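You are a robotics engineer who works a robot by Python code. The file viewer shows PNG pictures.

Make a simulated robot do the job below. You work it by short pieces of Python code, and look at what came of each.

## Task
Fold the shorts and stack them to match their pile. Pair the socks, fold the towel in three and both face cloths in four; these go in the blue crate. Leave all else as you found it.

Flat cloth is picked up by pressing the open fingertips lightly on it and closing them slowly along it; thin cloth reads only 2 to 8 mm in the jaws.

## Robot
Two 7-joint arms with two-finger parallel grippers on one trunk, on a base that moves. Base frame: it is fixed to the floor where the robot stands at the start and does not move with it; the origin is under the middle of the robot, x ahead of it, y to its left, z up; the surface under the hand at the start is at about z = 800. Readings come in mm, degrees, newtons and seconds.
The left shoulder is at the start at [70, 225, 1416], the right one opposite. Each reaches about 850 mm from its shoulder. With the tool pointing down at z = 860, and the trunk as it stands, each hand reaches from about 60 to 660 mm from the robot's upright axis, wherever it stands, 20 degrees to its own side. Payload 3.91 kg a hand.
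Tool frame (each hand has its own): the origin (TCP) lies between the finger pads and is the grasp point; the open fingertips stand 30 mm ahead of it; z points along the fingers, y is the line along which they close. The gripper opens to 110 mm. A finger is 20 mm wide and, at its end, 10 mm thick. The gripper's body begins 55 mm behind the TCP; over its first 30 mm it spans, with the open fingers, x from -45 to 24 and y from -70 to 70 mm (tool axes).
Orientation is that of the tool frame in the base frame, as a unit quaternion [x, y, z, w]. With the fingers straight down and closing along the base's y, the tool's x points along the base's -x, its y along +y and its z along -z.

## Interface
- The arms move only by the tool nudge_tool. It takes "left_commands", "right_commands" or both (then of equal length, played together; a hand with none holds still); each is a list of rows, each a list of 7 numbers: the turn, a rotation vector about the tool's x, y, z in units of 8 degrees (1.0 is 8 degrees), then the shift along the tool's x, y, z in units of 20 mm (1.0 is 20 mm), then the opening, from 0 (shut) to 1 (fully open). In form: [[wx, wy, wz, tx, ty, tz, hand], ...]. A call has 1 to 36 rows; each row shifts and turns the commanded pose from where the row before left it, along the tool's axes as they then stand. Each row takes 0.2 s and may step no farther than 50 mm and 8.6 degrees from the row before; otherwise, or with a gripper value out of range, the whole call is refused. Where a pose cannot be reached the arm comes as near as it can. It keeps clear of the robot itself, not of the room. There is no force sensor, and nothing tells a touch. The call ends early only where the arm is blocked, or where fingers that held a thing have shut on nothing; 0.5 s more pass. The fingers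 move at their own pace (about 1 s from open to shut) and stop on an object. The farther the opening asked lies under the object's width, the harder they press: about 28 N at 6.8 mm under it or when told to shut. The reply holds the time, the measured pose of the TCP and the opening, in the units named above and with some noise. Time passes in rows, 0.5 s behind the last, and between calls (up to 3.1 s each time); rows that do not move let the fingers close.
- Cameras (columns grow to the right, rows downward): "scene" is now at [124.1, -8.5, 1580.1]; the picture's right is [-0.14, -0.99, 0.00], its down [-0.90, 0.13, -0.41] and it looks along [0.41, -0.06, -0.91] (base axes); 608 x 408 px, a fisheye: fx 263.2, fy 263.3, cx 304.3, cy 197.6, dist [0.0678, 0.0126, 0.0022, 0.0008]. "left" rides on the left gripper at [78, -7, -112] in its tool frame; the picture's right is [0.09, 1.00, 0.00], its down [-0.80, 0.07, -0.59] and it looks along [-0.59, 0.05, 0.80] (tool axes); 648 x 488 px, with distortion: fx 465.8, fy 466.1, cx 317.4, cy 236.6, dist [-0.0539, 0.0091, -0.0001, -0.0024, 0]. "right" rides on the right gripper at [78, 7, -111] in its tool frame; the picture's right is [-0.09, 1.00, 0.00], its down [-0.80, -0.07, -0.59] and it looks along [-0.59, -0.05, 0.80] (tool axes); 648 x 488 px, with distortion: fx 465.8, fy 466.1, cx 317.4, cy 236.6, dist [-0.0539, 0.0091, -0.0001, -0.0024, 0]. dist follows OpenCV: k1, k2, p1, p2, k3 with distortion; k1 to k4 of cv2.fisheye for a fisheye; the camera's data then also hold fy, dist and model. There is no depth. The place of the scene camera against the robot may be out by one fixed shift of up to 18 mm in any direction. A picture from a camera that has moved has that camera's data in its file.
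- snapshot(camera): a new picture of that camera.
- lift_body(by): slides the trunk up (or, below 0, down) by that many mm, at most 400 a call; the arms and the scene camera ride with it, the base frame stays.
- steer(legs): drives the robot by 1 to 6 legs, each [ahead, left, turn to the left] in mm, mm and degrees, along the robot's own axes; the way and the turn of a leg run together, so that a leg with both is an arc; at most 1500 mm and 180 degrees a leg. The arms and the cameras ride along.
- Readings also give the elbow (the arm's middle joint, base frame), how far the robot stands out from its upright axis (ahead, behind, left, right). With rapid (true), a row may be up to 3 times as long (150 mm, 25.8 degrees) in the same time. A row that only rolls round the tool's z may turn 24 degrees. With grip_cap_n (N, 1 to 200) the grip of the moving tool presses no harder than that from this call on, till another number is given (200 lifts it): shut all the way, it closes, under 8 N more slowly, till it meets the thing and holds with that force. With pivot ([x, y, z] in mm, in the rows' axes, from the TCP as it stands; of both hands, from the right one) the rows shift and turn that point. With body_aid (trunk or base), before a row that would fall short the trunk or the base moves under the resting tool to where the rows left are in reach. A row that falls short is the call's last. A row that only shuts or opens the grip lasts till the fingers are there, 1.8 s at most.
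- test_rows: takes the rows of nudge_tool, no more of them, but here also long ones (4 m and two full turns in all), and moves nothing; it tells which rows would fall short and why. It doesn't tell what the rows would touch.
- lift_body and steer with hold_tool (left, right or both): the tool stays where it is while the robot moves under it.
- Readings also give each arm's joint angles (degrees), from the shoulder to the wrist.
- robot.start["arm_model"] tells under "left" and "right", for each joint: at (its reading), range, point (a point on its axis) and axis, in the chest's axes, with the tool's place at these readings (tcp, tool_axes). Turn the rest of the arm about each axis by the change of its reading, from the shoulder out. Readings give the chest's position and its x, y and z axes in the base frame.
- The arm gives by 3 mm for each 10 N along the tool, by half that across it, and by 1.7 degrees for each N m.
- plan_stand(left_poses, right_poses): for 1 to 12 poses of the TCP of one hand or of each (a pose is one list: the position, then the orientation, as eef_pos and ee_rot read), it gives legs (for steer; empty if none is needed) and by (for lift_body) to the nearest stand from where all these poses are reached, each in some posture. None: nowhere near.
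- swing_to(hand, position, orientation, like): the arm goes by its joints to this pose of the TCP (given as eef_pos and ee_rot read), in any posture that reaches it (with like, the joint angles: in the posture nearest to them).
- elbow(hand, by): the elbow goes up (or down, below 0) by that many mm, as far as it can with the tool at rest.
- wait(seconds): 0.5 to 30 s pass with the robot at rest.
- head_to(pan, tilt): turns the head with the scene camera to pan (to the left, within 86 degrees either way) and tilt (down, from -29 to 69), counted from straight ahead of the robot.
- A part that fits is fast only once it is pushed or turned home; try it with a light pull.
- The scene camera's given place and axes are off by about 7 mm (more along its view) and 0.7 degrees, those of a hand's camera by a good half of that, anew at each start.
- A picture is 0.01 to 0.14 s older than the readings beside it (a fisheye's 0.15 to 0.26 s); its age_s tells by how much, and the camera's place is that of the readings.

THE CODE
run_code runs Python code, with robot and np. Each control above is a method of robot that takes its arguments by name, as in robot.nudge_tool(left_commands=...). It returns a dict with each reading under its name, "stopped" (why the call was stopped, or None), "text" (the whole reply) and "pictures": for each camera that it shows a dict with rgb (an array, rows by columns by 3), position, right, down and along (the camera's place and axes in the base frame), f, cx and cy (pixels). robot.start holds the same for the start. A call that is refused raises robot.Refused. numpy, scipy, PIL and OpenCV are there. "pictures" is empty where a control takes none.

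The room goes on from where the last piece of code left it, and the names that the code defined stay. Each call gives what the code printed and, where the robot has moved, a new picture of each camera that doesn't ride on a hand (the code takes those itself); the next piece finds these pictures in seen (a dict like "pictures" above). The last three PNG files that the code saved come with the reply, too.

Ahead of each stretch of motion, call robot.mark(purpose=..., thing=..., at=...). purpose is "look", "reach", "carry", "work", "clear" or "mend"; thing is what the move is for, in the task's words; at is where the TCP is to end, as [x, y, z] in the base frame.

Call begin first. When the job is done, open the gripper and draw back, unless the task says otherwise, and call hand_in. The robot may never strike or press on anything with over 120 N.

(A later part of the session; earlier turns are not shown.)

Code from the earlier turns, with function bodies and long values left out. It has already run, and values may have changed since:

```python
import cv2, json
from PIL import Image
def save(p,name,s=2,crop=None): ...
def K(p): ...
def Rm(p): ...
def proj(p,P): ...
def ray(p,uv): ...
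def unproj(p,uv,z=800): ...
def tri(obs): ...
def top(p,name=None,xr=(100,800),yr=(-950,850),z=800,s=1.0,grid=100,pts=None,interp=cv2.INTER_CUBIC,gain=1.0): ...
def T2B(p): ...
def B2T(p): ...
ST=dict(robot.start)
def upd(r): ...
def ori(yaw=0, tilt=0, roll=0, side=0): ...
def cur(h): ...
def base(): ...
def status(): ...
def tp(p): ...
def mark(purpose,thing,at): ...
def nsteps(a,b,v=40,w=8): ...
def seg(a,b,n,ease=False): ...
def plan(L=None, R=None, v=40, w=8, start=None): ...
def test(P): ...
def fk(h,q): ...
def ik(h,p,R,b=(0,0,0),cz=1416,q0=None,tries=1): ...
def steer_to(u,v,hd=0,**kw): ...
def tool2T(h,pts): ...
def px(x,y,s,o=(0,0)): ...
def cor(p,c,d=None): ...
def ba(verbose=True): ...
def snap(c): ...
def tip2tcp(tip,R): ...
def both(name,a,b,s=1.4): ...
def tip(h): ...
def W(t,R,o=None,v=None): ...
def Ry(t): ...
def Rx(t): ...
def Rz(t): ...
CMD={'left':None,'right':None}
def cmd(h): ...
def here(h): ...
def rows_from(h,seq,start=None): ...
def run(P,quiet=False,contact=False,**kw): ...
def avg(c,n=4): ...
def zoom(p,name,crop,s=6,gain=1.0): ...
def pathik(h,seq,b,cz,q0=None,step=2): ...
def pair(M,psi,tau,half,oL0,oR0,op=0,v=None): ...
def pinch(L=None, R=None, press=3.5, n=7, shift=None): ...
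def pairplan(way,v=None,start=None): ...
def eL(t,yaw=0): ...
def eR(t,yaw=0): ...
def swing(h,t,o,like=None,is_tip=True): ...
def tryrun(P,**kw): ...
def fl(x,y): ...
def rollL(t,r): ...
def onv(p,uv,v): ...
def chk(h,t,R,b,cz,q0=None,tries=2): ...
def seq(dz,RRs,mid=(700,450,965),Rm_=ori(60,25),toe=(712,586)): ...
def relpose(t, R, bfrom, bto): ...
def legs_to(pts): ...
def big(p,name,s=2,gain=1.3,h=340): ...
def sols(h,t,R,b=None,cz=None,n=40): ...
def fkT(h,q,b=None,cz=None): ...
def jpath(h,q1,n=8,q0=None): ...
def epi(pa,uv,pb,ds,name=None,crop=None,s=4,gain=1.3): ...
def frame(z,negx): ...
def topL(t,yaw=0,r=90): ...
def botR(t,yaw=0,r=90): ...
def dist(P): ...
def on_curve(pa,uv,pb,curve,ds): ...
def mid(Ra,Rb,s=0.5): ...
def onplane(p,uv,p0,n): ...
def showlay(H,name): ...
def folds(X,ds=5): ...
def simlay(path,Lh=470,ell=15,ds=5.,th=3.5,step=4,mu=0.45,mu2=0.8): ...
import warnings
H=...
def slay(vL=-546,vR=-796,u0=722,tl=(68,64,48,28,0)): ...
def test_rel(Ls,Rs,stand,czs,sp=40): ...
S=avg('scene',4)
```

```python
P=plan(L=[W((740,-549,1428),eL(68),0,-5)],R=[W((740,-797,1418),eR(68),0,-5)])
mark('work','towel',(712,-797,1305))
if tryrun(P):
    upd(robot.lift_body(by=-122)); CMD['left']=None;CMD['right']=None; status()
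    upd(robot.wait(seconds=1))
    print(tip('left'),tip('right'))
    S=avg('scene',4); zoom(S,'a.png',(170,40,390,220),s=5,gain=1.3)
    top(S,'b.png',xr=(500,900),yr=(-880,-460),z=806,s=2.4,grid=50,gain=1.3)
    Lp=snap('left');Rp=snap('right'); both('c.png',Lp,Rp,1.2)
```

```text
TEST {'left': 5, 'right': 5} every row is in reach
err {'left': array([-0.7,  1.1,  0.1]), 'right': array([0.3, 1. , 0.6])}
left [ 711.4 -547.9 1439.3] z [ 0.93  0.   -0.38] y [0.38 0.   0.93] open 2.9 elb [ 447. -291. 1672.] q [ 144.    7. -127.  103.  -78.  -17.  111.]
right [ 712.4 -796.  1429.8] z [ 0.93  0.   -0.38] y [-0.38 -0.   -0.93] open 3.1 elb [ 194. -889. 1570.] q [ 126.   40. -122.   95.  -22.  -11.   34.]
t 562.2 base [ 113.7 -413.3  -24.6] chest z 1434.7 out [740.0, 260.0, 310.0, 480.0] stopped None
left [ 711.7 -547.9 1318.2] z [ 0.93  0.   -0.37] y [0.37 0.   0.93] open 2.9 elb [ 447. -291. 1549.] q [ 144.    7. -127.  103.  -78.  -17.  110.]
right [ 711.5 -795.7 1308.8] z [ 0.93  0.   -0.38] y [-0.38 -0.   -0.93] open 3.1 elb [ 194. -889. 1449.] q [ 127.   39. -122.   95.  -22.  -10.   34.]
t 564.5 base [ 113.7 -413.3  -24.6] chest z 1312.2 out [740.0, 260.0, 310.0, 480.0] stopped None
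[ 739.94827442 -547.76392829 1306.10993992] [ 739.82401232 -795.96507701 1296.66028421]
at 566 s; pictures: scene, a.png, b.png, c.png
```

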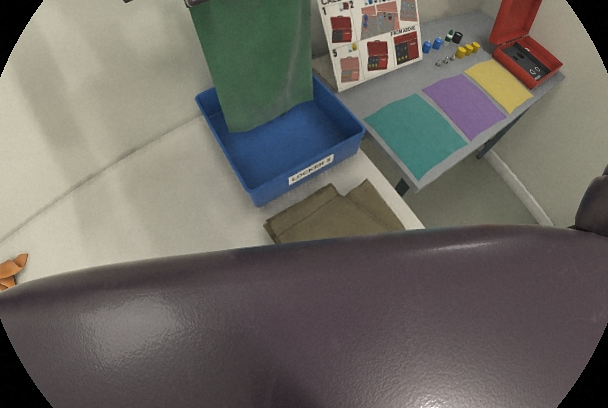

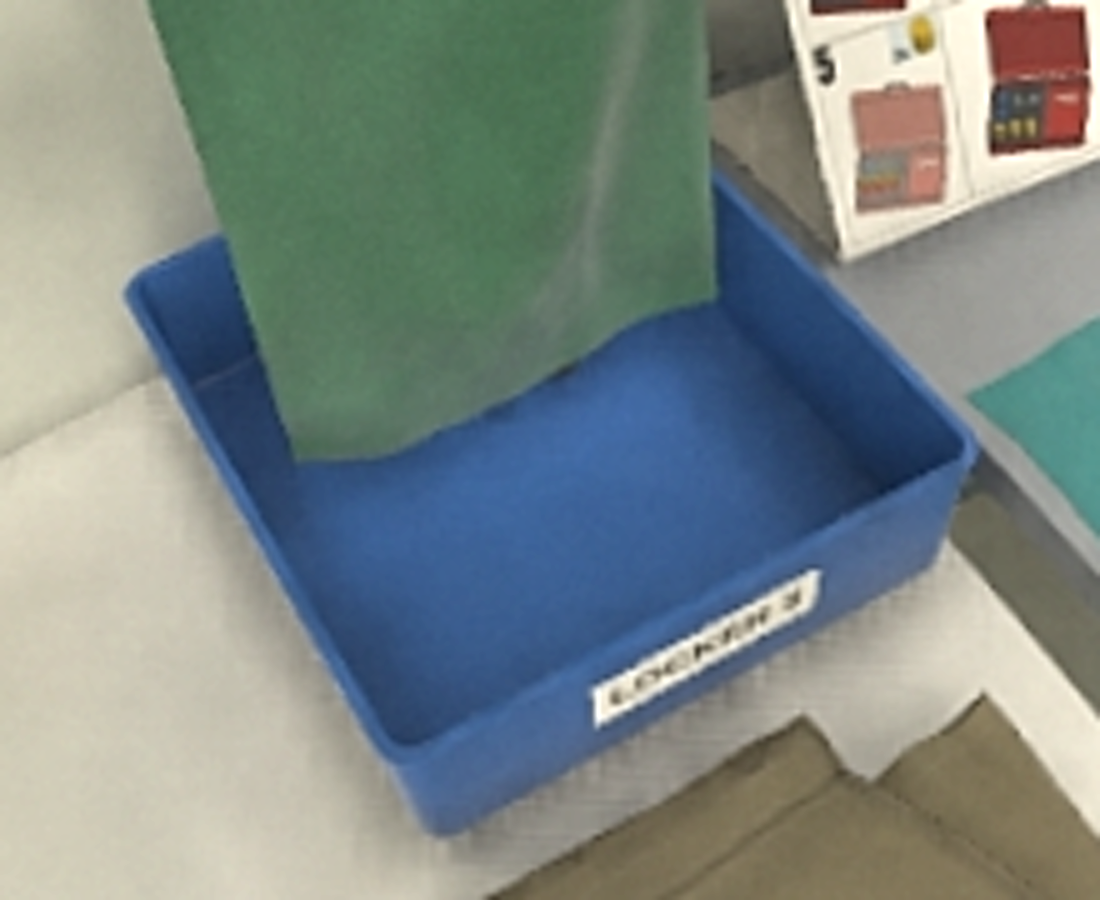

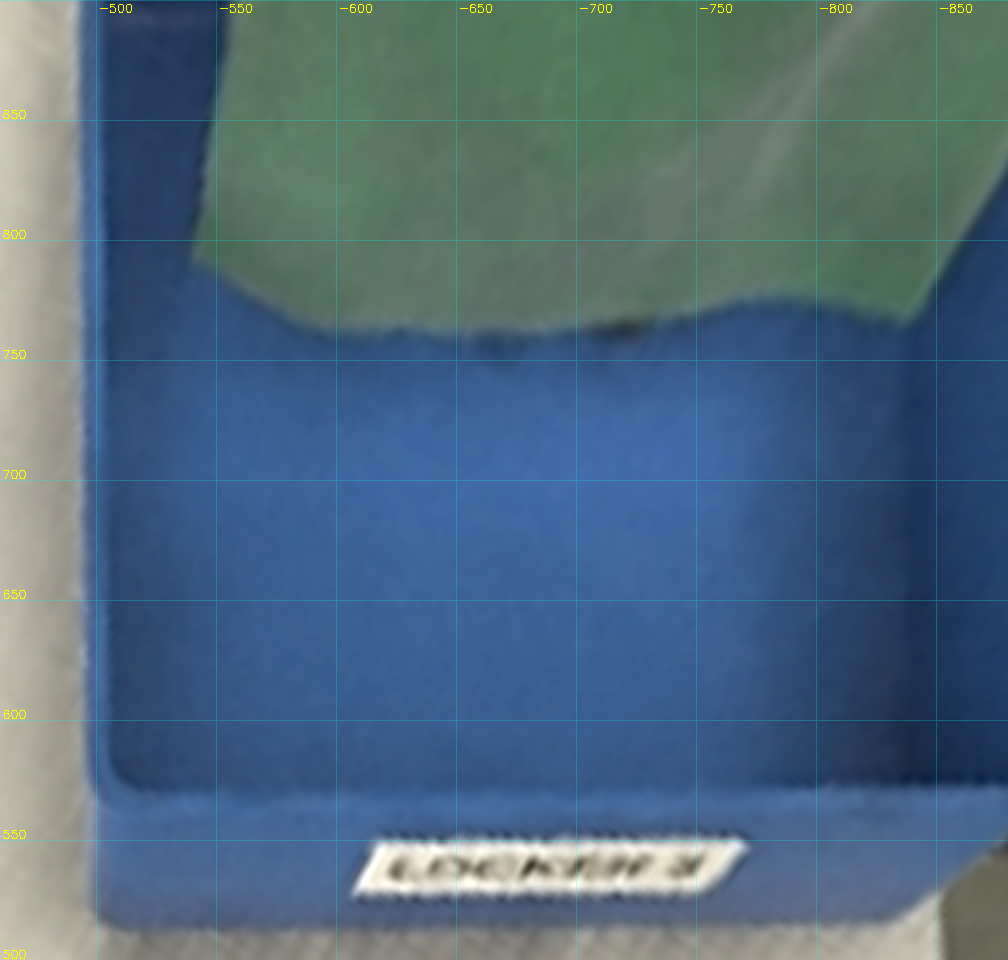

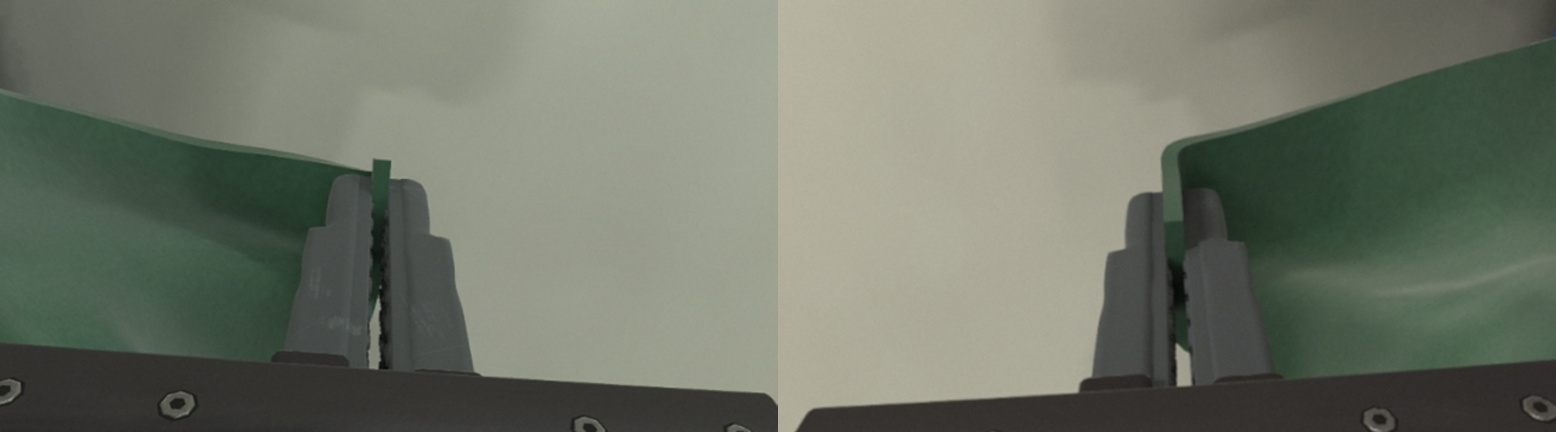

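```python
def two(pts,dzl=9,dul=0,vL=-547,vR=-796,sp=12):
    return plan(L=[W((p_[0]+dul,vL,p_[1]+dzl),eL(p_[2]),0,p_[3] if len(p_)>3 else sp) for p_ in pts],R=[W((p_[0],vR,p_[1]),eR(p_[2]),0,p_[3] if len(p_)>3 else sp) for p_ in pts])
P=two([(730,1274,68,10),(688,1257,65,10),(549,1129,46,13)])
mark('work','towel',(527,-796,1150))
if tryrun(P,contact=True):
    S=avg('scene',4); zoom(S,'a.png',(170,40,390,220),s=5,gain=1.3)
    top(S,'b.png',xr=(500,900),yr=(-880,-460),z=806,s=2.4,grid=50,gain=1.3)
    Lp=snap('left');Rp=snap('right'); both('c.png',Lp,Rp,1.2)
```

```text
TEST {'left': 22, 'right': 22} every row is in reach
err {'left': array([-0.5, -0.7, -0.5]), 'right': array([ 0.1, -0.2, -0.3])}
left [ 526.9 -547.7 1158.3] z [ 0.72 -0.   -0.69] y [0.69 0.   0.72] open 2.9 elb [ 406. -360. 1551.] q [ 146.   -8. -120.  124.  -71.    4.  145.]
right [ 527.5 -796.2 1149.5] z [ 0.72 -0.   -0.7 ] y [-0.7   0.   -0.72] open 3.1 elb [  91. -935. 1385.] q [ 124.   64. -123.  125.  -42.  -15.   31.]
t 571.2 base [ 113.7 -413.3  -24.6] chest z 1312.6 out [570.0, 260.0, 280.0, 570.0] stopped None
at 572 s; pictures: scene, a.png, b.png, c.png
```

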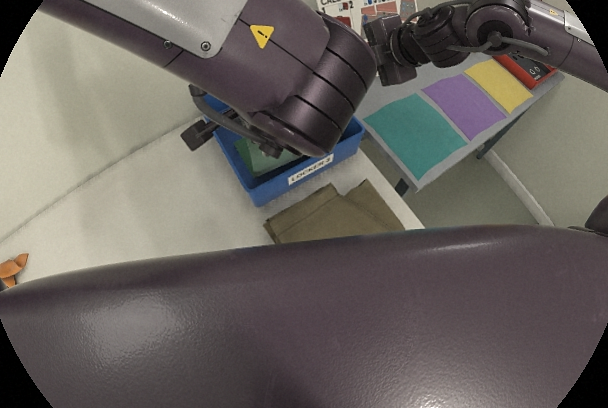

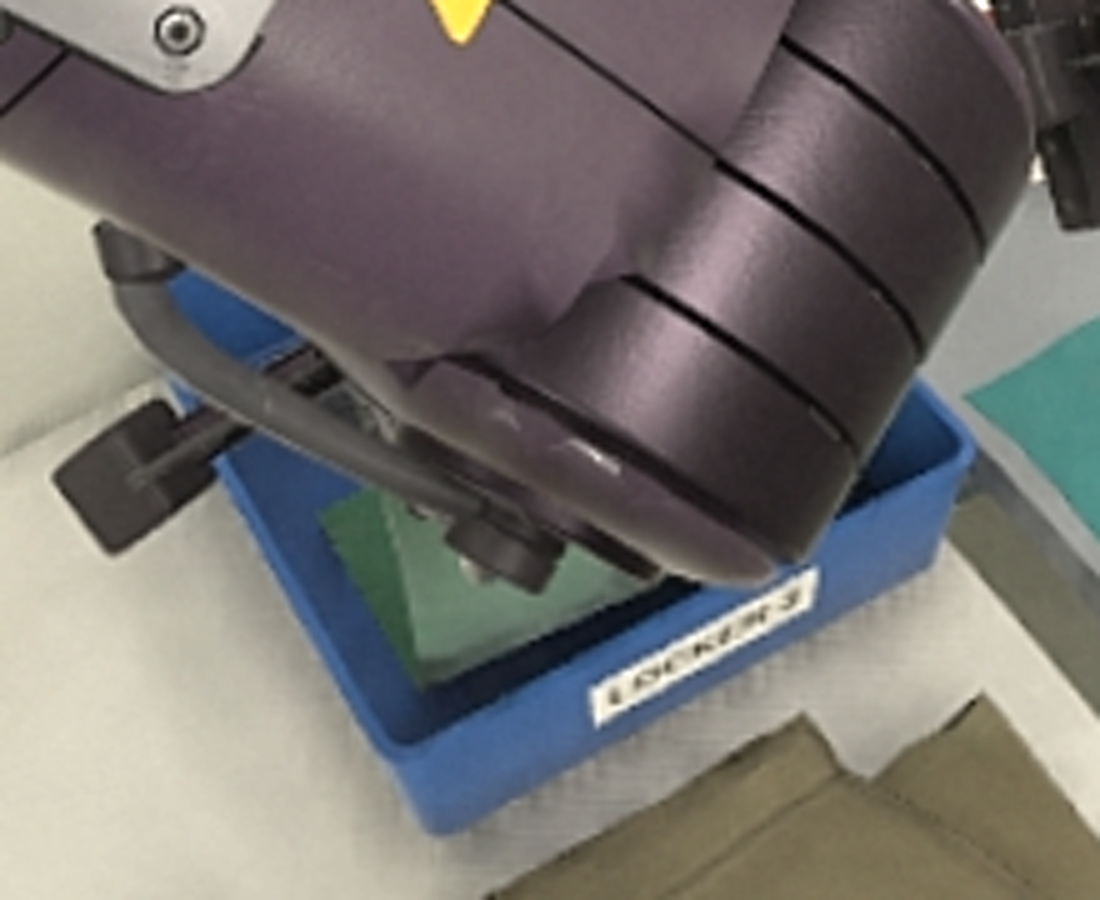

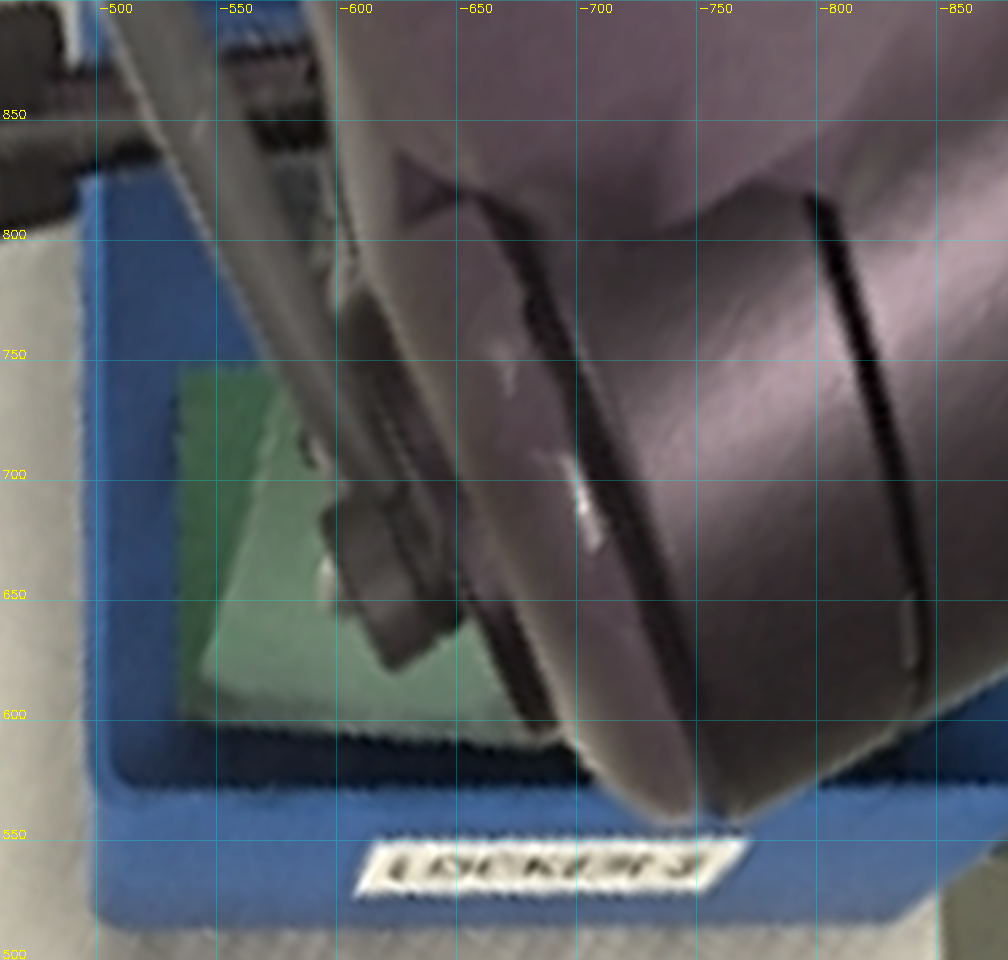

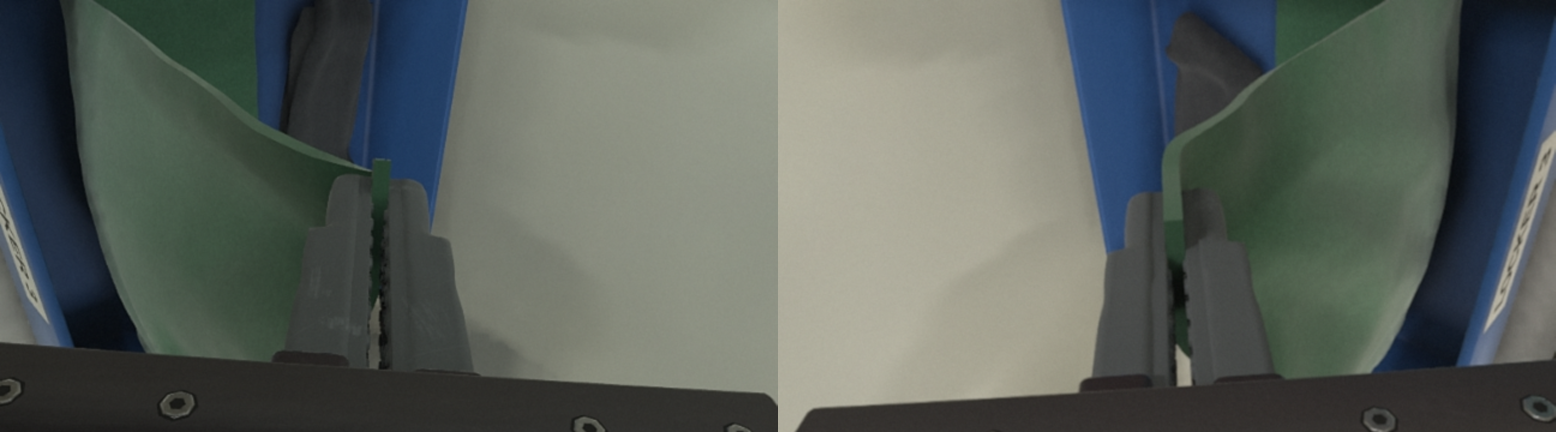

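```python
Lp=avg('left',3);Rp=avg('right',3)
Image.fromarray(np.hstack([top(x,None,xr=(500,800),yr=(-860,-490),z=807,s=2.2,grid=50,gain=1.6) for x in (Lp,Rp)])).save('a.png')
# the bend nearest to me: tangent rays from the hand cameras and the scene camera
for nm,p_,pts in (('L',Lp,[(75,120),(82,200),(105,275)]),('R',Rp,[(1455-778,100),(1445-778,200),(1425-778,280)])):
    for q in pts: print(nm,[unproj(p_,px(*q,1.2),z)[0].round() for z in (815,830,860)])
```

```text
L [array([ 581., -633.,  815.]), array([ 576., -627.,  830.]), array([ 567., -616.,  860.])]
L [array([ 573., -695.,  815.]), array([ 568., -687.,  830.]), array([ 559., -671.,  860.])]
L [array([ 576., -768.,  815.]), array([ 571., -757.,  830.]), array([ 562., -735.,  860.])]
R [array([ 585., -737.,  815.]), array([ 579., -742.,  830.]), array([ 569., -752.,  860.])]
R [array([ 577., -661.,  815.]), array([ 572., -669.,  830.]), array([ 562., -684.,  860.])]
R [array([ 578., -584.,  815.]), array([ 574., -595.,  830.]), array([ 564., -616.,  860.])]
at 572 s; pictures: a.png
```

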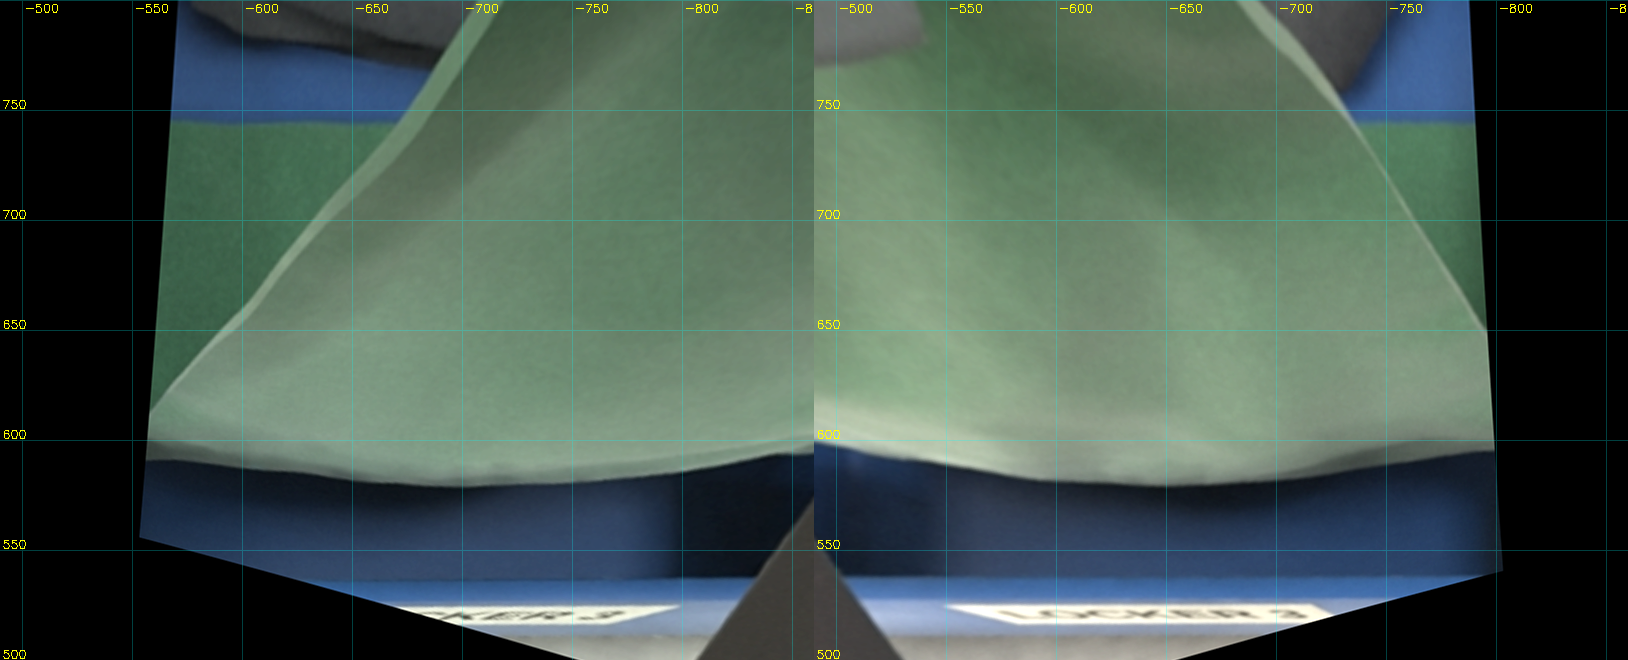

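```python
cam=np.array([Rp['position'][0],Rp['position'][2]-806])
def tang(X):
    m=X[:,1]<200; Y=X[m]; return (cam[0]+(Y[:,0]-cam[0])*cam[1]/(cam[1]-Y[:,1])).min()-2
for Lh in (460,470,480):
    pre=[(760,Lh+8,0),(752,Lh+2,0),(712,Lh-12,0),(549,323,46)]
    H=simlay(pre,Lh=Lh,ell=16); print(Lh,'end',H[-1][-1,0].round(),'tangent',tang(H[-1]).round())
    for r2 in [(752,146),(758,142),(762,146)]:
        H=simlay(pre+[(*r2,28),(615,22,0)],Lh=Lh,ell=16); X=H[-1]; print('   ',r2,folds(X),'top edge',round(X[12,0]-60-25))
```

```text
460 end 743.0 tangent 602.0
    (752, 146) ('end', 743, 'folds(s from bottom,x)', [(165, 581), (330, 735)], 'top', array([615.,  22.])) top edge 584
    (758, 142) ('end', 743, 'folds(s from bottom,x)', [(165, 581), (330, 735)], 'top', array([615.,  22.])) top edge 584
    (762, 146) ('end', 743, 'folds(s from bottom,x)', [(165, 583), (325, 736)], 'top', array([615.,  22.])) top edge 584
470 end 743.0 tangent 591.0
    (752, 146) ('end', 744, 'folds(s from bottom,x)', [(175, 575), (340, 733)], 'top', array([615.,  22.])) top edge 584
    (758, 142) ('end', 744, 'folds(s from bottom,x)', [(175, 575), (340, 733)], 'top', array([615.,  22.])) top edge 584
    (762, 146) ('end', 744, 'folds(s from bottom,x)', [(170, 577), (340, 735)], 'top', array([615.,  22.])) top edge 584
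480 end 744.0 tangent 581.0
    (752, 146) ('end', 744, 'folds(s from bottom,x)', [(180, 570), (350, 733)], 'top', array([615.,  22.])) top edge 584
    (758, 142) ('end', 744, 'folds(s from bottom,x)', [(180, 571), (350, 733)], 'top', array([615.,  22.])) top edge 584
    (762, 146) ('end', 744, 'folds(s from bottom,x)', [(175, 573), (345, 736)], 'top', array([615.,  22.])) top edge 584
at 572 s; pictures: none, as the robot has not moved
```

```python
Lh=475; pre=[(760,Lh+8,0),(752,Lh+2,0),(712,Lh-12,0),(549,323,46)]
for w1 in [(600,300),(605,304),(610,304)]:
  for r2 in [(764,146),(768,150)]:
    H=simlay(pre+[(*w1,42),(*r2,28),(613,22,0)],Lh=Lh,ell=16); X=H[-1]; print(w1,r2,folds(X),'top edge',round(X[12,0]-60-25))
showlay([h-[727,0] for h in H],'a.png')
```

```text
(600, 300) (764, 146) ('end', 744, 'folds(s from bottom,x)', [(165, 582), (335, 742)], 'top', array([613.,  22.])) top edge 582
(600, 300) (768, 150) ('end', 744, 'folds(s from bottom,x)', [(165, 583), (335, 743)], 'top', array([613.,  22.])) top edge 582
(605, 304) (764, 146) ('end', 744, 'folds(s from bottom,x)', [(165, 586), (330, 745)], 'top', array([613.,  22.])) top edge 582
(605, 304) (768, 150) ('end', 744, 'folds(s from bottom,x)', [(160, 587), (330, 747)], 'top', array([613.,  22.])) top edge 582
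(610, 304) (764, 146) ('end', 744, 'folds(s from bottom,x)', [(160, 587), (330, 747)], 'top', array([613.,  22.])) top edge 582
(610, 304) (768, 150) ('end', 744, 'folds(s from bottom,x)', [(160, 588), (330, 748)], 'top', array([613.,  22.])) top edge 582
at 572 s; pictures: a.png
```

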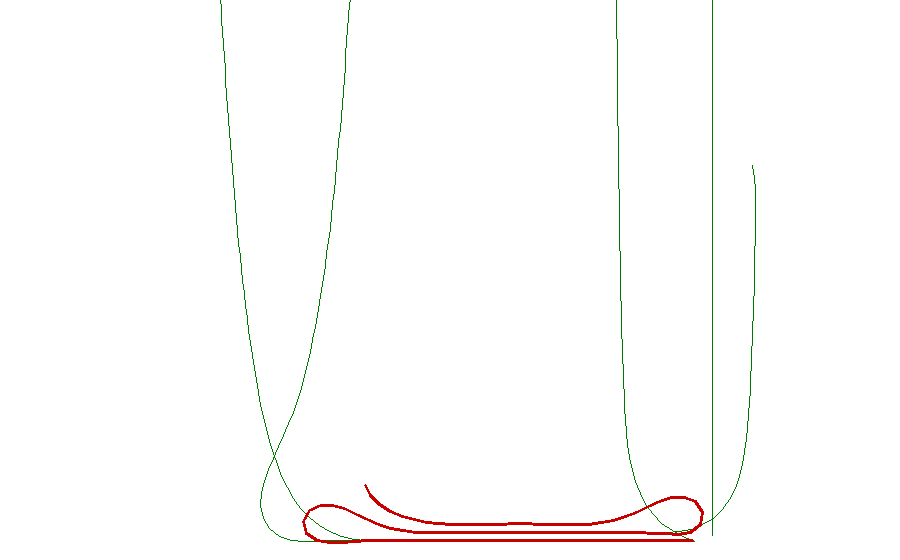

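```python
P=two([(602,1107,42,12),(764,952,28,13)])
mark('work','towel',(750,-796,978))
if tryrun(P,contact=True):
    S=avg('scene',4); zoom(S,'a.png',(170,40,390,220),s=5,gain=1.3)
    Lp=avg('left',2);Rp=avg('right',2); both('c.png',Lp,Rp,1.2)
    top(S,'b.png',xr=(500,900),yr=(-880,-460),z=818,s=2.4,grid=50,gain=1.3)
```

```text
TEST {'left': 23, 'right': 23} every row is in reach
err {'left': array([ 0.3, -0.7, -0.3]), 'right': array([ 0.4, -1.2, -0.8])}
left [ 750.2 -547.7  987.2] z [ 0.47 -0.   -0.88] y [ 0.88 -0.    0.47] open 2.9 elb [ 562. -297. 1355.] q [ 100.   16. -124.   77.  -60.  -12.   87.]
right [ 750.3 -797.2  977.7] z [ 0.47  0.   -0.88] y [-0.88  0.   -0.47] open 3.1 elb [ 347. -792. 1311.] q [  92.    8. -125.   45.  -37.   14.   27.]
t 578.3 base [ 113.7 -413.3  -24.6] chest z 1313.8 out [770.0, 260.0, 370.0, 330.0] stopped None
at 578 s; pictures: scene, a.png, c.png, b.png
```

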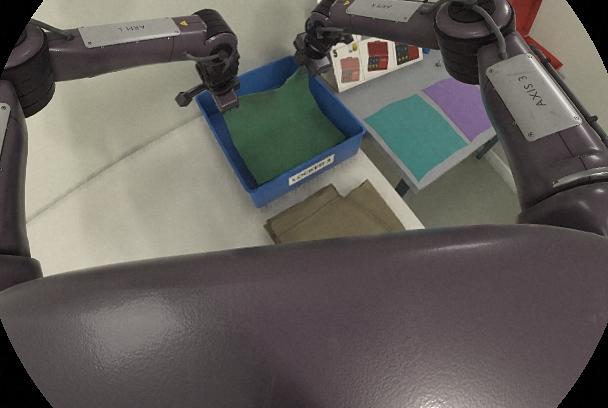

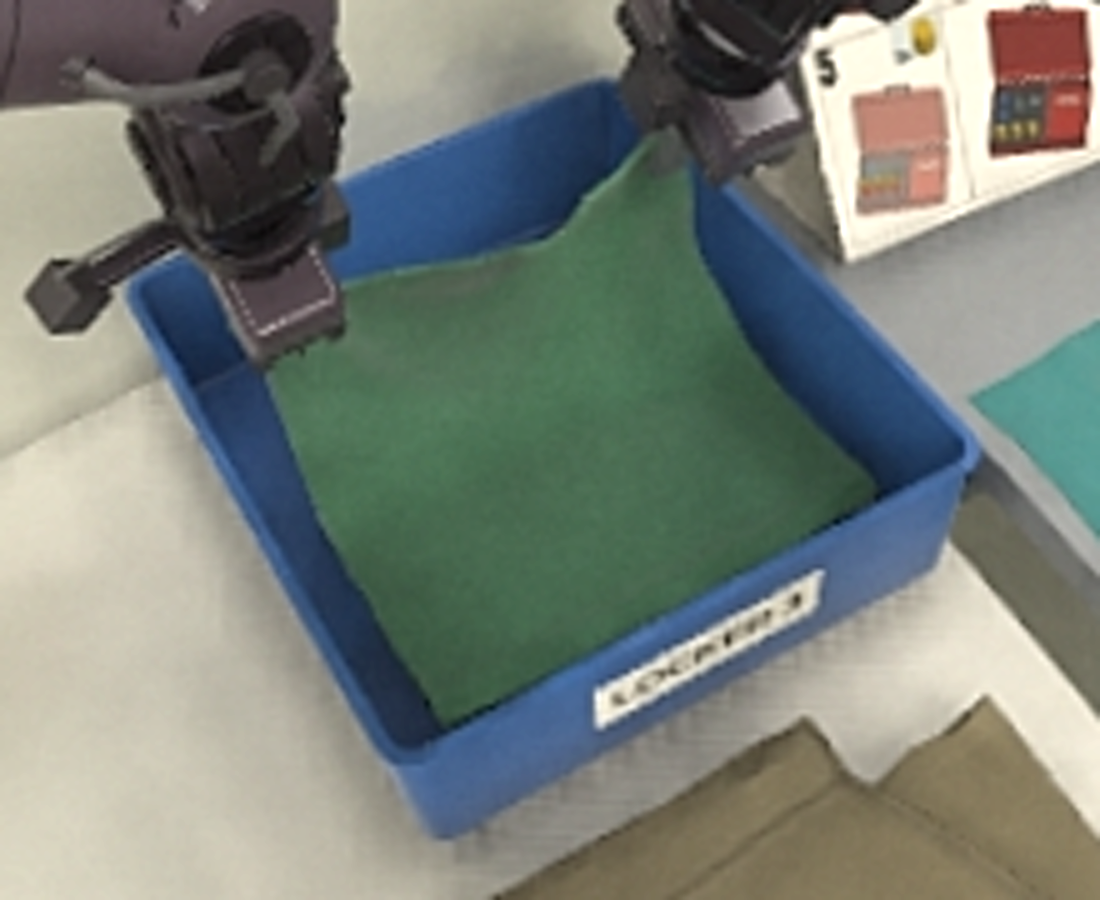

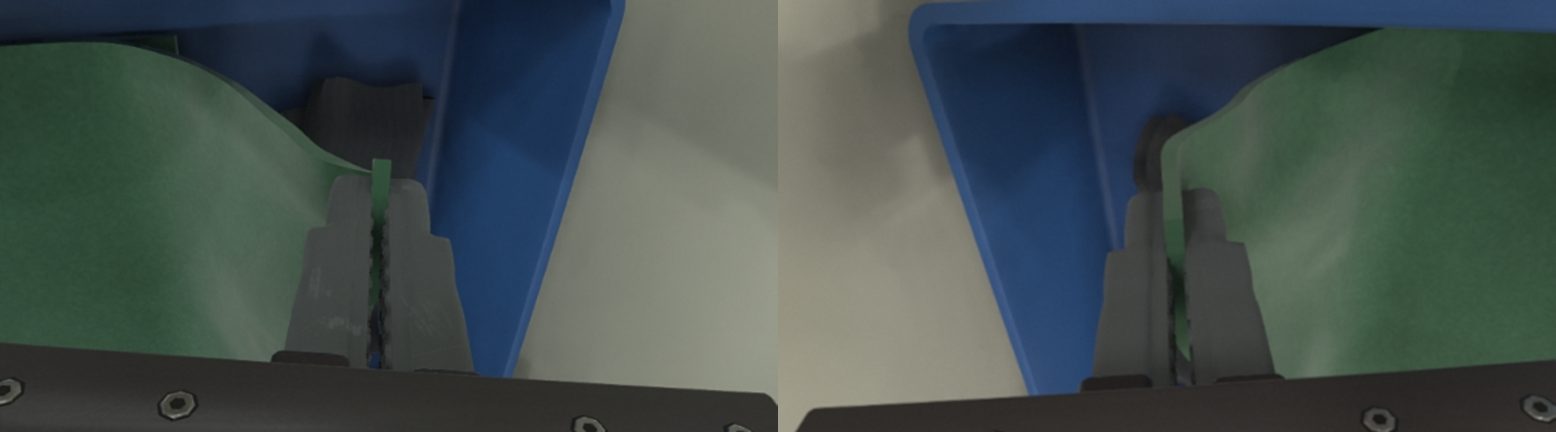

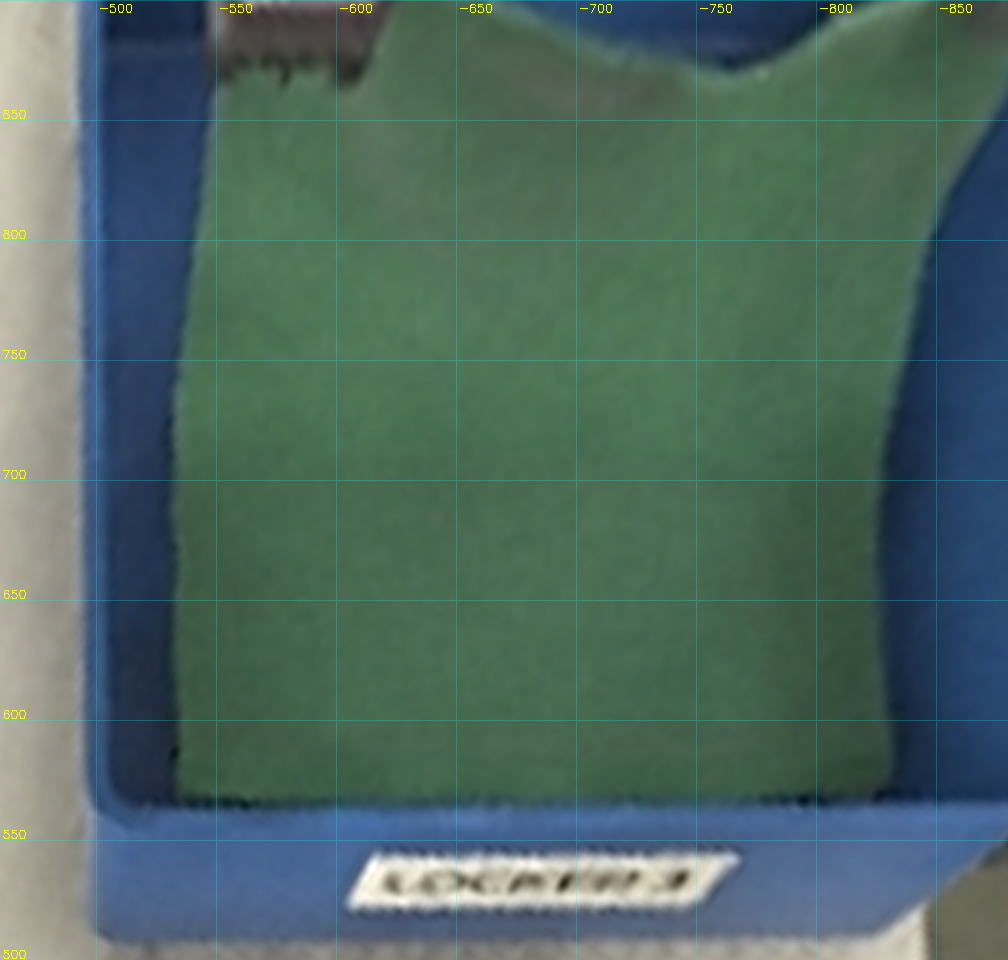

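```python
S=avg('scene',10); Lp=avg('left',4);Rp=avg('right',4)
zoom(S,'a.png',(235,120,365,210),s=8,gain=1.8)
print('bottom corner',unproj(Lp,px(177,37,1.2),807).round(1))
Image.fromarray(np.hstack([top(x,None,xr=(560,860),yr=(-860,-490),z=810,s=2.2,grid=50,gain=1.8) for x in (Lp,Rp)])).save('b.png')
for u in (560,570,580,590): print(u,((proj(S,[[u,-535,815],[u,-680,815],[u,-825,815]])-[235,120]+.5)*8).round().tolist())
```

```text
bottom corner [[ 743.2 -539.3  807. ]]
560 [[206.0, 544.0], [566.0, 350.0], [894.0, 178.0]]
570 [[193.0, 522.0], [551.0, 330.0], [879.0, 160.0]]
580 [[179.0, 500.0], [537.0, 309.0], [863.0, 141.0]]
590 [[166.0, 478.0], [522.0, 290.0], [848.0, 123.0]]
at 578 s; pictures: a.png, b.png
```

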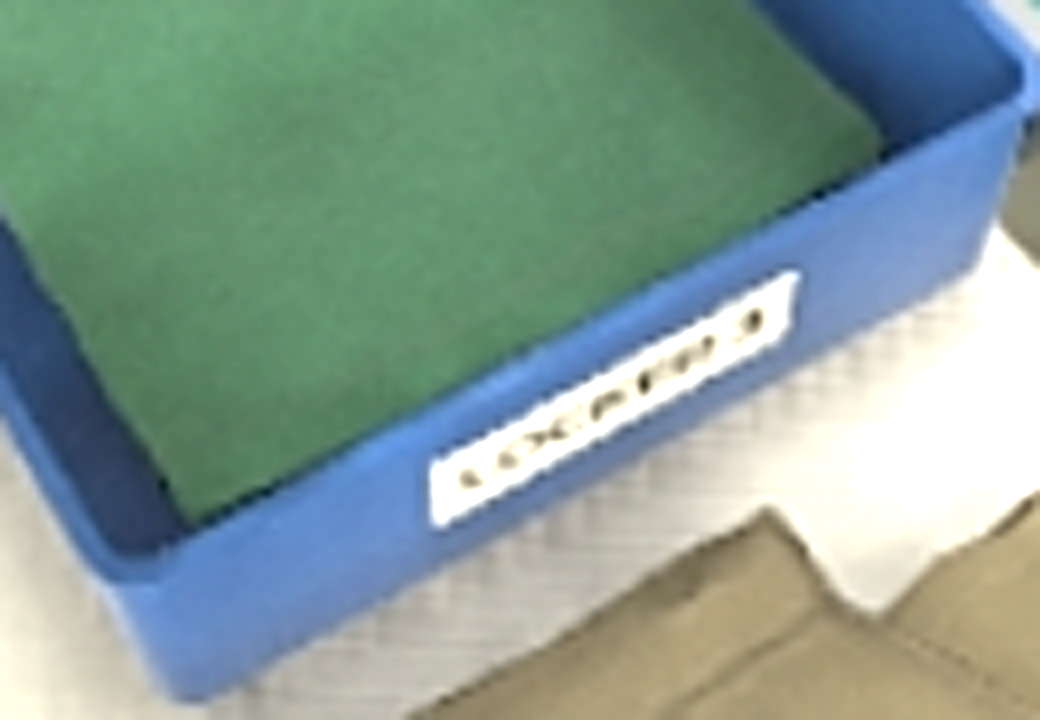

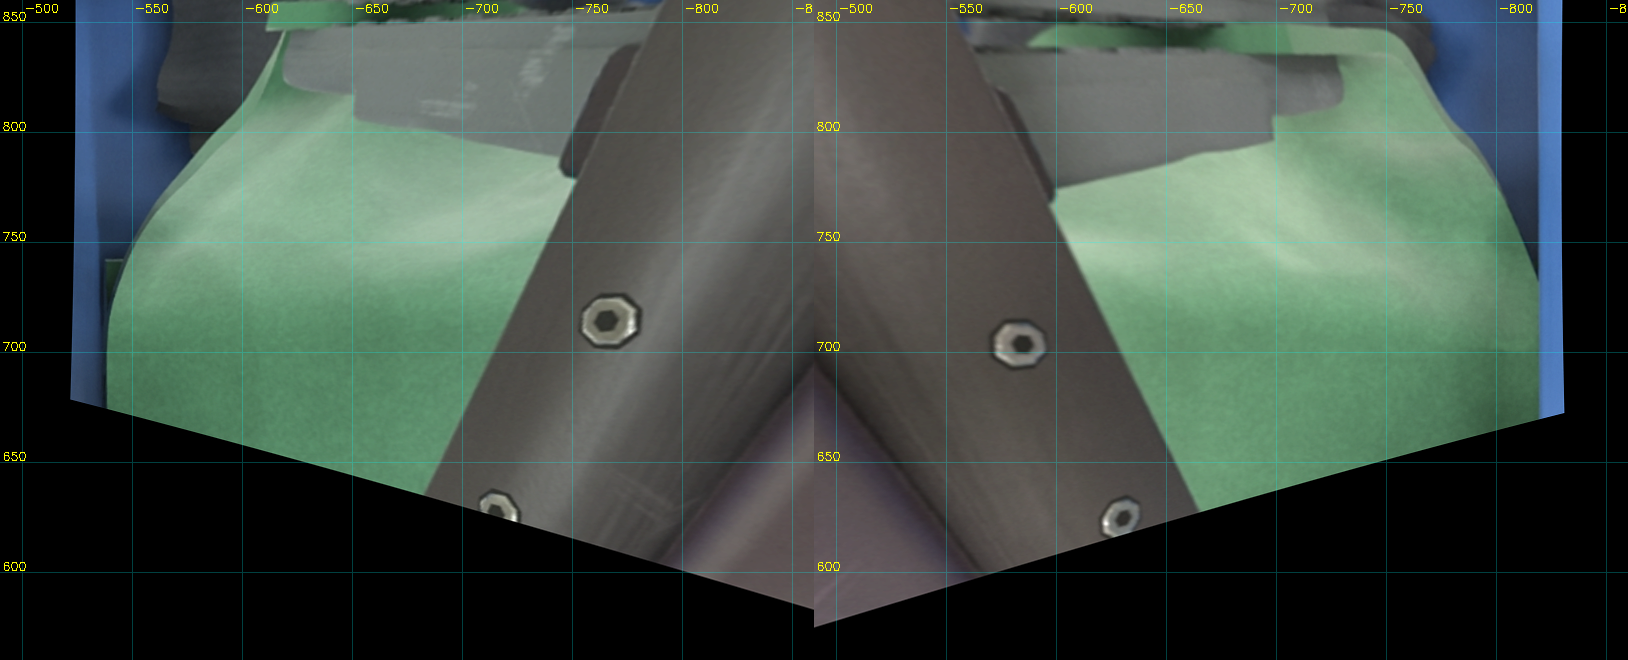

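```python
zoom(S,'a.png',(285,55,355,150),s=11,gain=1.5)
im=np.array(Image.open('a.png'))
for Lh_,r_ in ((475,None),(490,None),(505,None)):
    pre=[(760,Lh_+8,0),(752,Lh_+2,0),(712,Lh_-12,0),(549,323,46),(602,301,42),(764,146,28)]
    X=simlay(pre,Lh=Lh_,ell=16)[-1]; print(Lh_,folds(X))
    v_=-826+14*np.clip(X[:,1]/146,0,1)
    q=(proj(S,np.c_[X[:,0],v_,X[:,1]+807])-[285,55]+.5)*11
    cv2.polylines(im,[q.astype(np.int32)],False,{475:(255,0,0),490:(255,255,0),505:(255,255,255)}[Lh_],1)
Image.fromarray(im).save('a.png')
```

```text
475 ('end', 744, 'folds(s from bottom,x)', [(165, 584)], 'top', array([764., 146.]))
490 ('end', 744, 'folds(s from bottom,x)', [(175, 576)], 'top', array([764., 146.]))
505 ('end', 745, 'folds(s from bottom,x)', [(180, 569)], 'top', array([764., 146.]))
at 578 s; pictures: a.png
```

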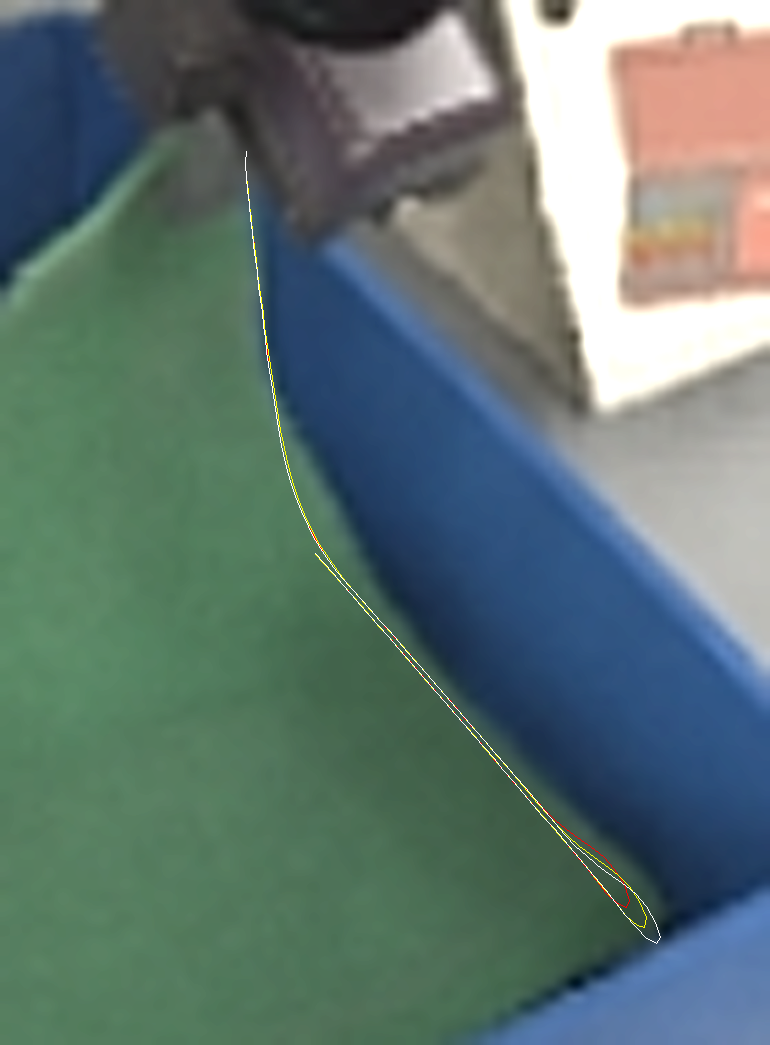

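```python
P=plan(L=[W((745,-548,934),eL(22),0,11),W((606,-550,832),eL(0),0,12)],R=[W((750,-797,928),eR(22),0,11),W((614,-799,830),eR(0),0,12)])
Lh=487; pre=[(760,Lh+8,0),(752,Lh+2,0),(712,Lh-12,0),(549,323,46),(602,301,42),(764,146,28)]
for w in [(750,122),(740,124),(730,118)]:
    X=simlay(pre+[(*w,22),(614,24,0)],Lh=Lh,ell=16)[-1]; print(w,folds(X),round(X[12,0]-85))
r=test(P)
```

```text
(750, 122) ('end', 738, 'folds(s from bottom,x)', [(165, 575), (345, 743)], 'top', array([614.,  24.])) 583
(740, 124) ('end', 738, 'folds(s from bottom,x)', [(165, 575), (345, 743)], 'top', array([614.,  24.])) 583
(730, 118) ('end', 738, 'folds(s from bottom,x)', [(165, 575), (345, 743)], 'top', array([614.,  24.])) 583
TEST {'left': 17, 'right': 17} every row is in reach
at 578 s; pictures: scene
```

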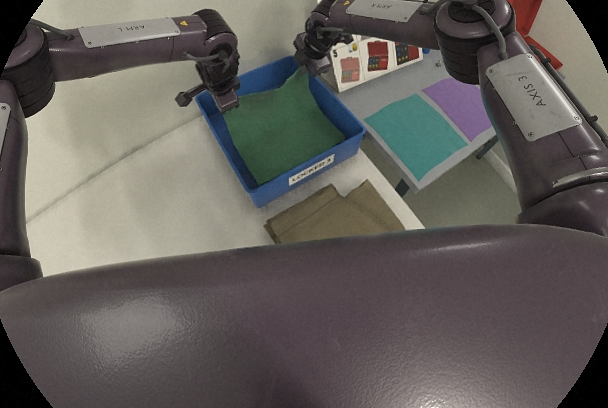

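```python
P=plan(L=[W((742,-551,936),eL(22),0,11),W((606,-557,832),eL(0),0,12)],R=[W((746,-800,929),eR(22),0,11),W((614,-807,830),eR(0),0,12)])
mark('work','towel',(614,-807,860))
if tryrun(P,contact=True):
    S=avg('scene',4); zoom(S,'a.png',(170,40,390,220),s=5,gain=1.3)
    Lp=avg('left',2);Rp=avg('right',2); Image.fromarray(np.clip(np.hstack([cv2.resize(x['rgb'][:340],None,fx=1.3,fy=1.3) for x in (Lp,Rp)])*1.8,0,255).astype(np.uint8)).save('c.png')
    top(S,'b.png',xr=(500,900),yr=(-880,-460),z=818,s=2.4,grid=50,gain=1.3)
```

```text
TEST {'left': 17, 'right': 17} every row is in reach
err {'left': array([ 1. , -0.2,  0.1]), 'right': array([ 1.1, -0.8, -0.6])}
left [ 607.  -557.2  862.1] z [ 0. -0. -1.] y [ 1. -0.  0.] open 2.9 elb [ 559. -311. 1276.] q [  85.   13. -120.   74.  -58.    3.   88.]
right [ 615.1 -807.8  859.4] z [ 0. -0. -1.] y [-1.    0.01 -0.  ] open 3.1 elb [ 347. -777. 1252.] q [  80.    5. -125.   37.  -59.   21.   16.]
t 582.7 base [ 113.7 -413.3  -24.6] chest z 1313.3 out [680.0, 260.0, 350.0, 320.0] stopped None
at 583 s; pictures: scene, a.png, c.png, b.png
```

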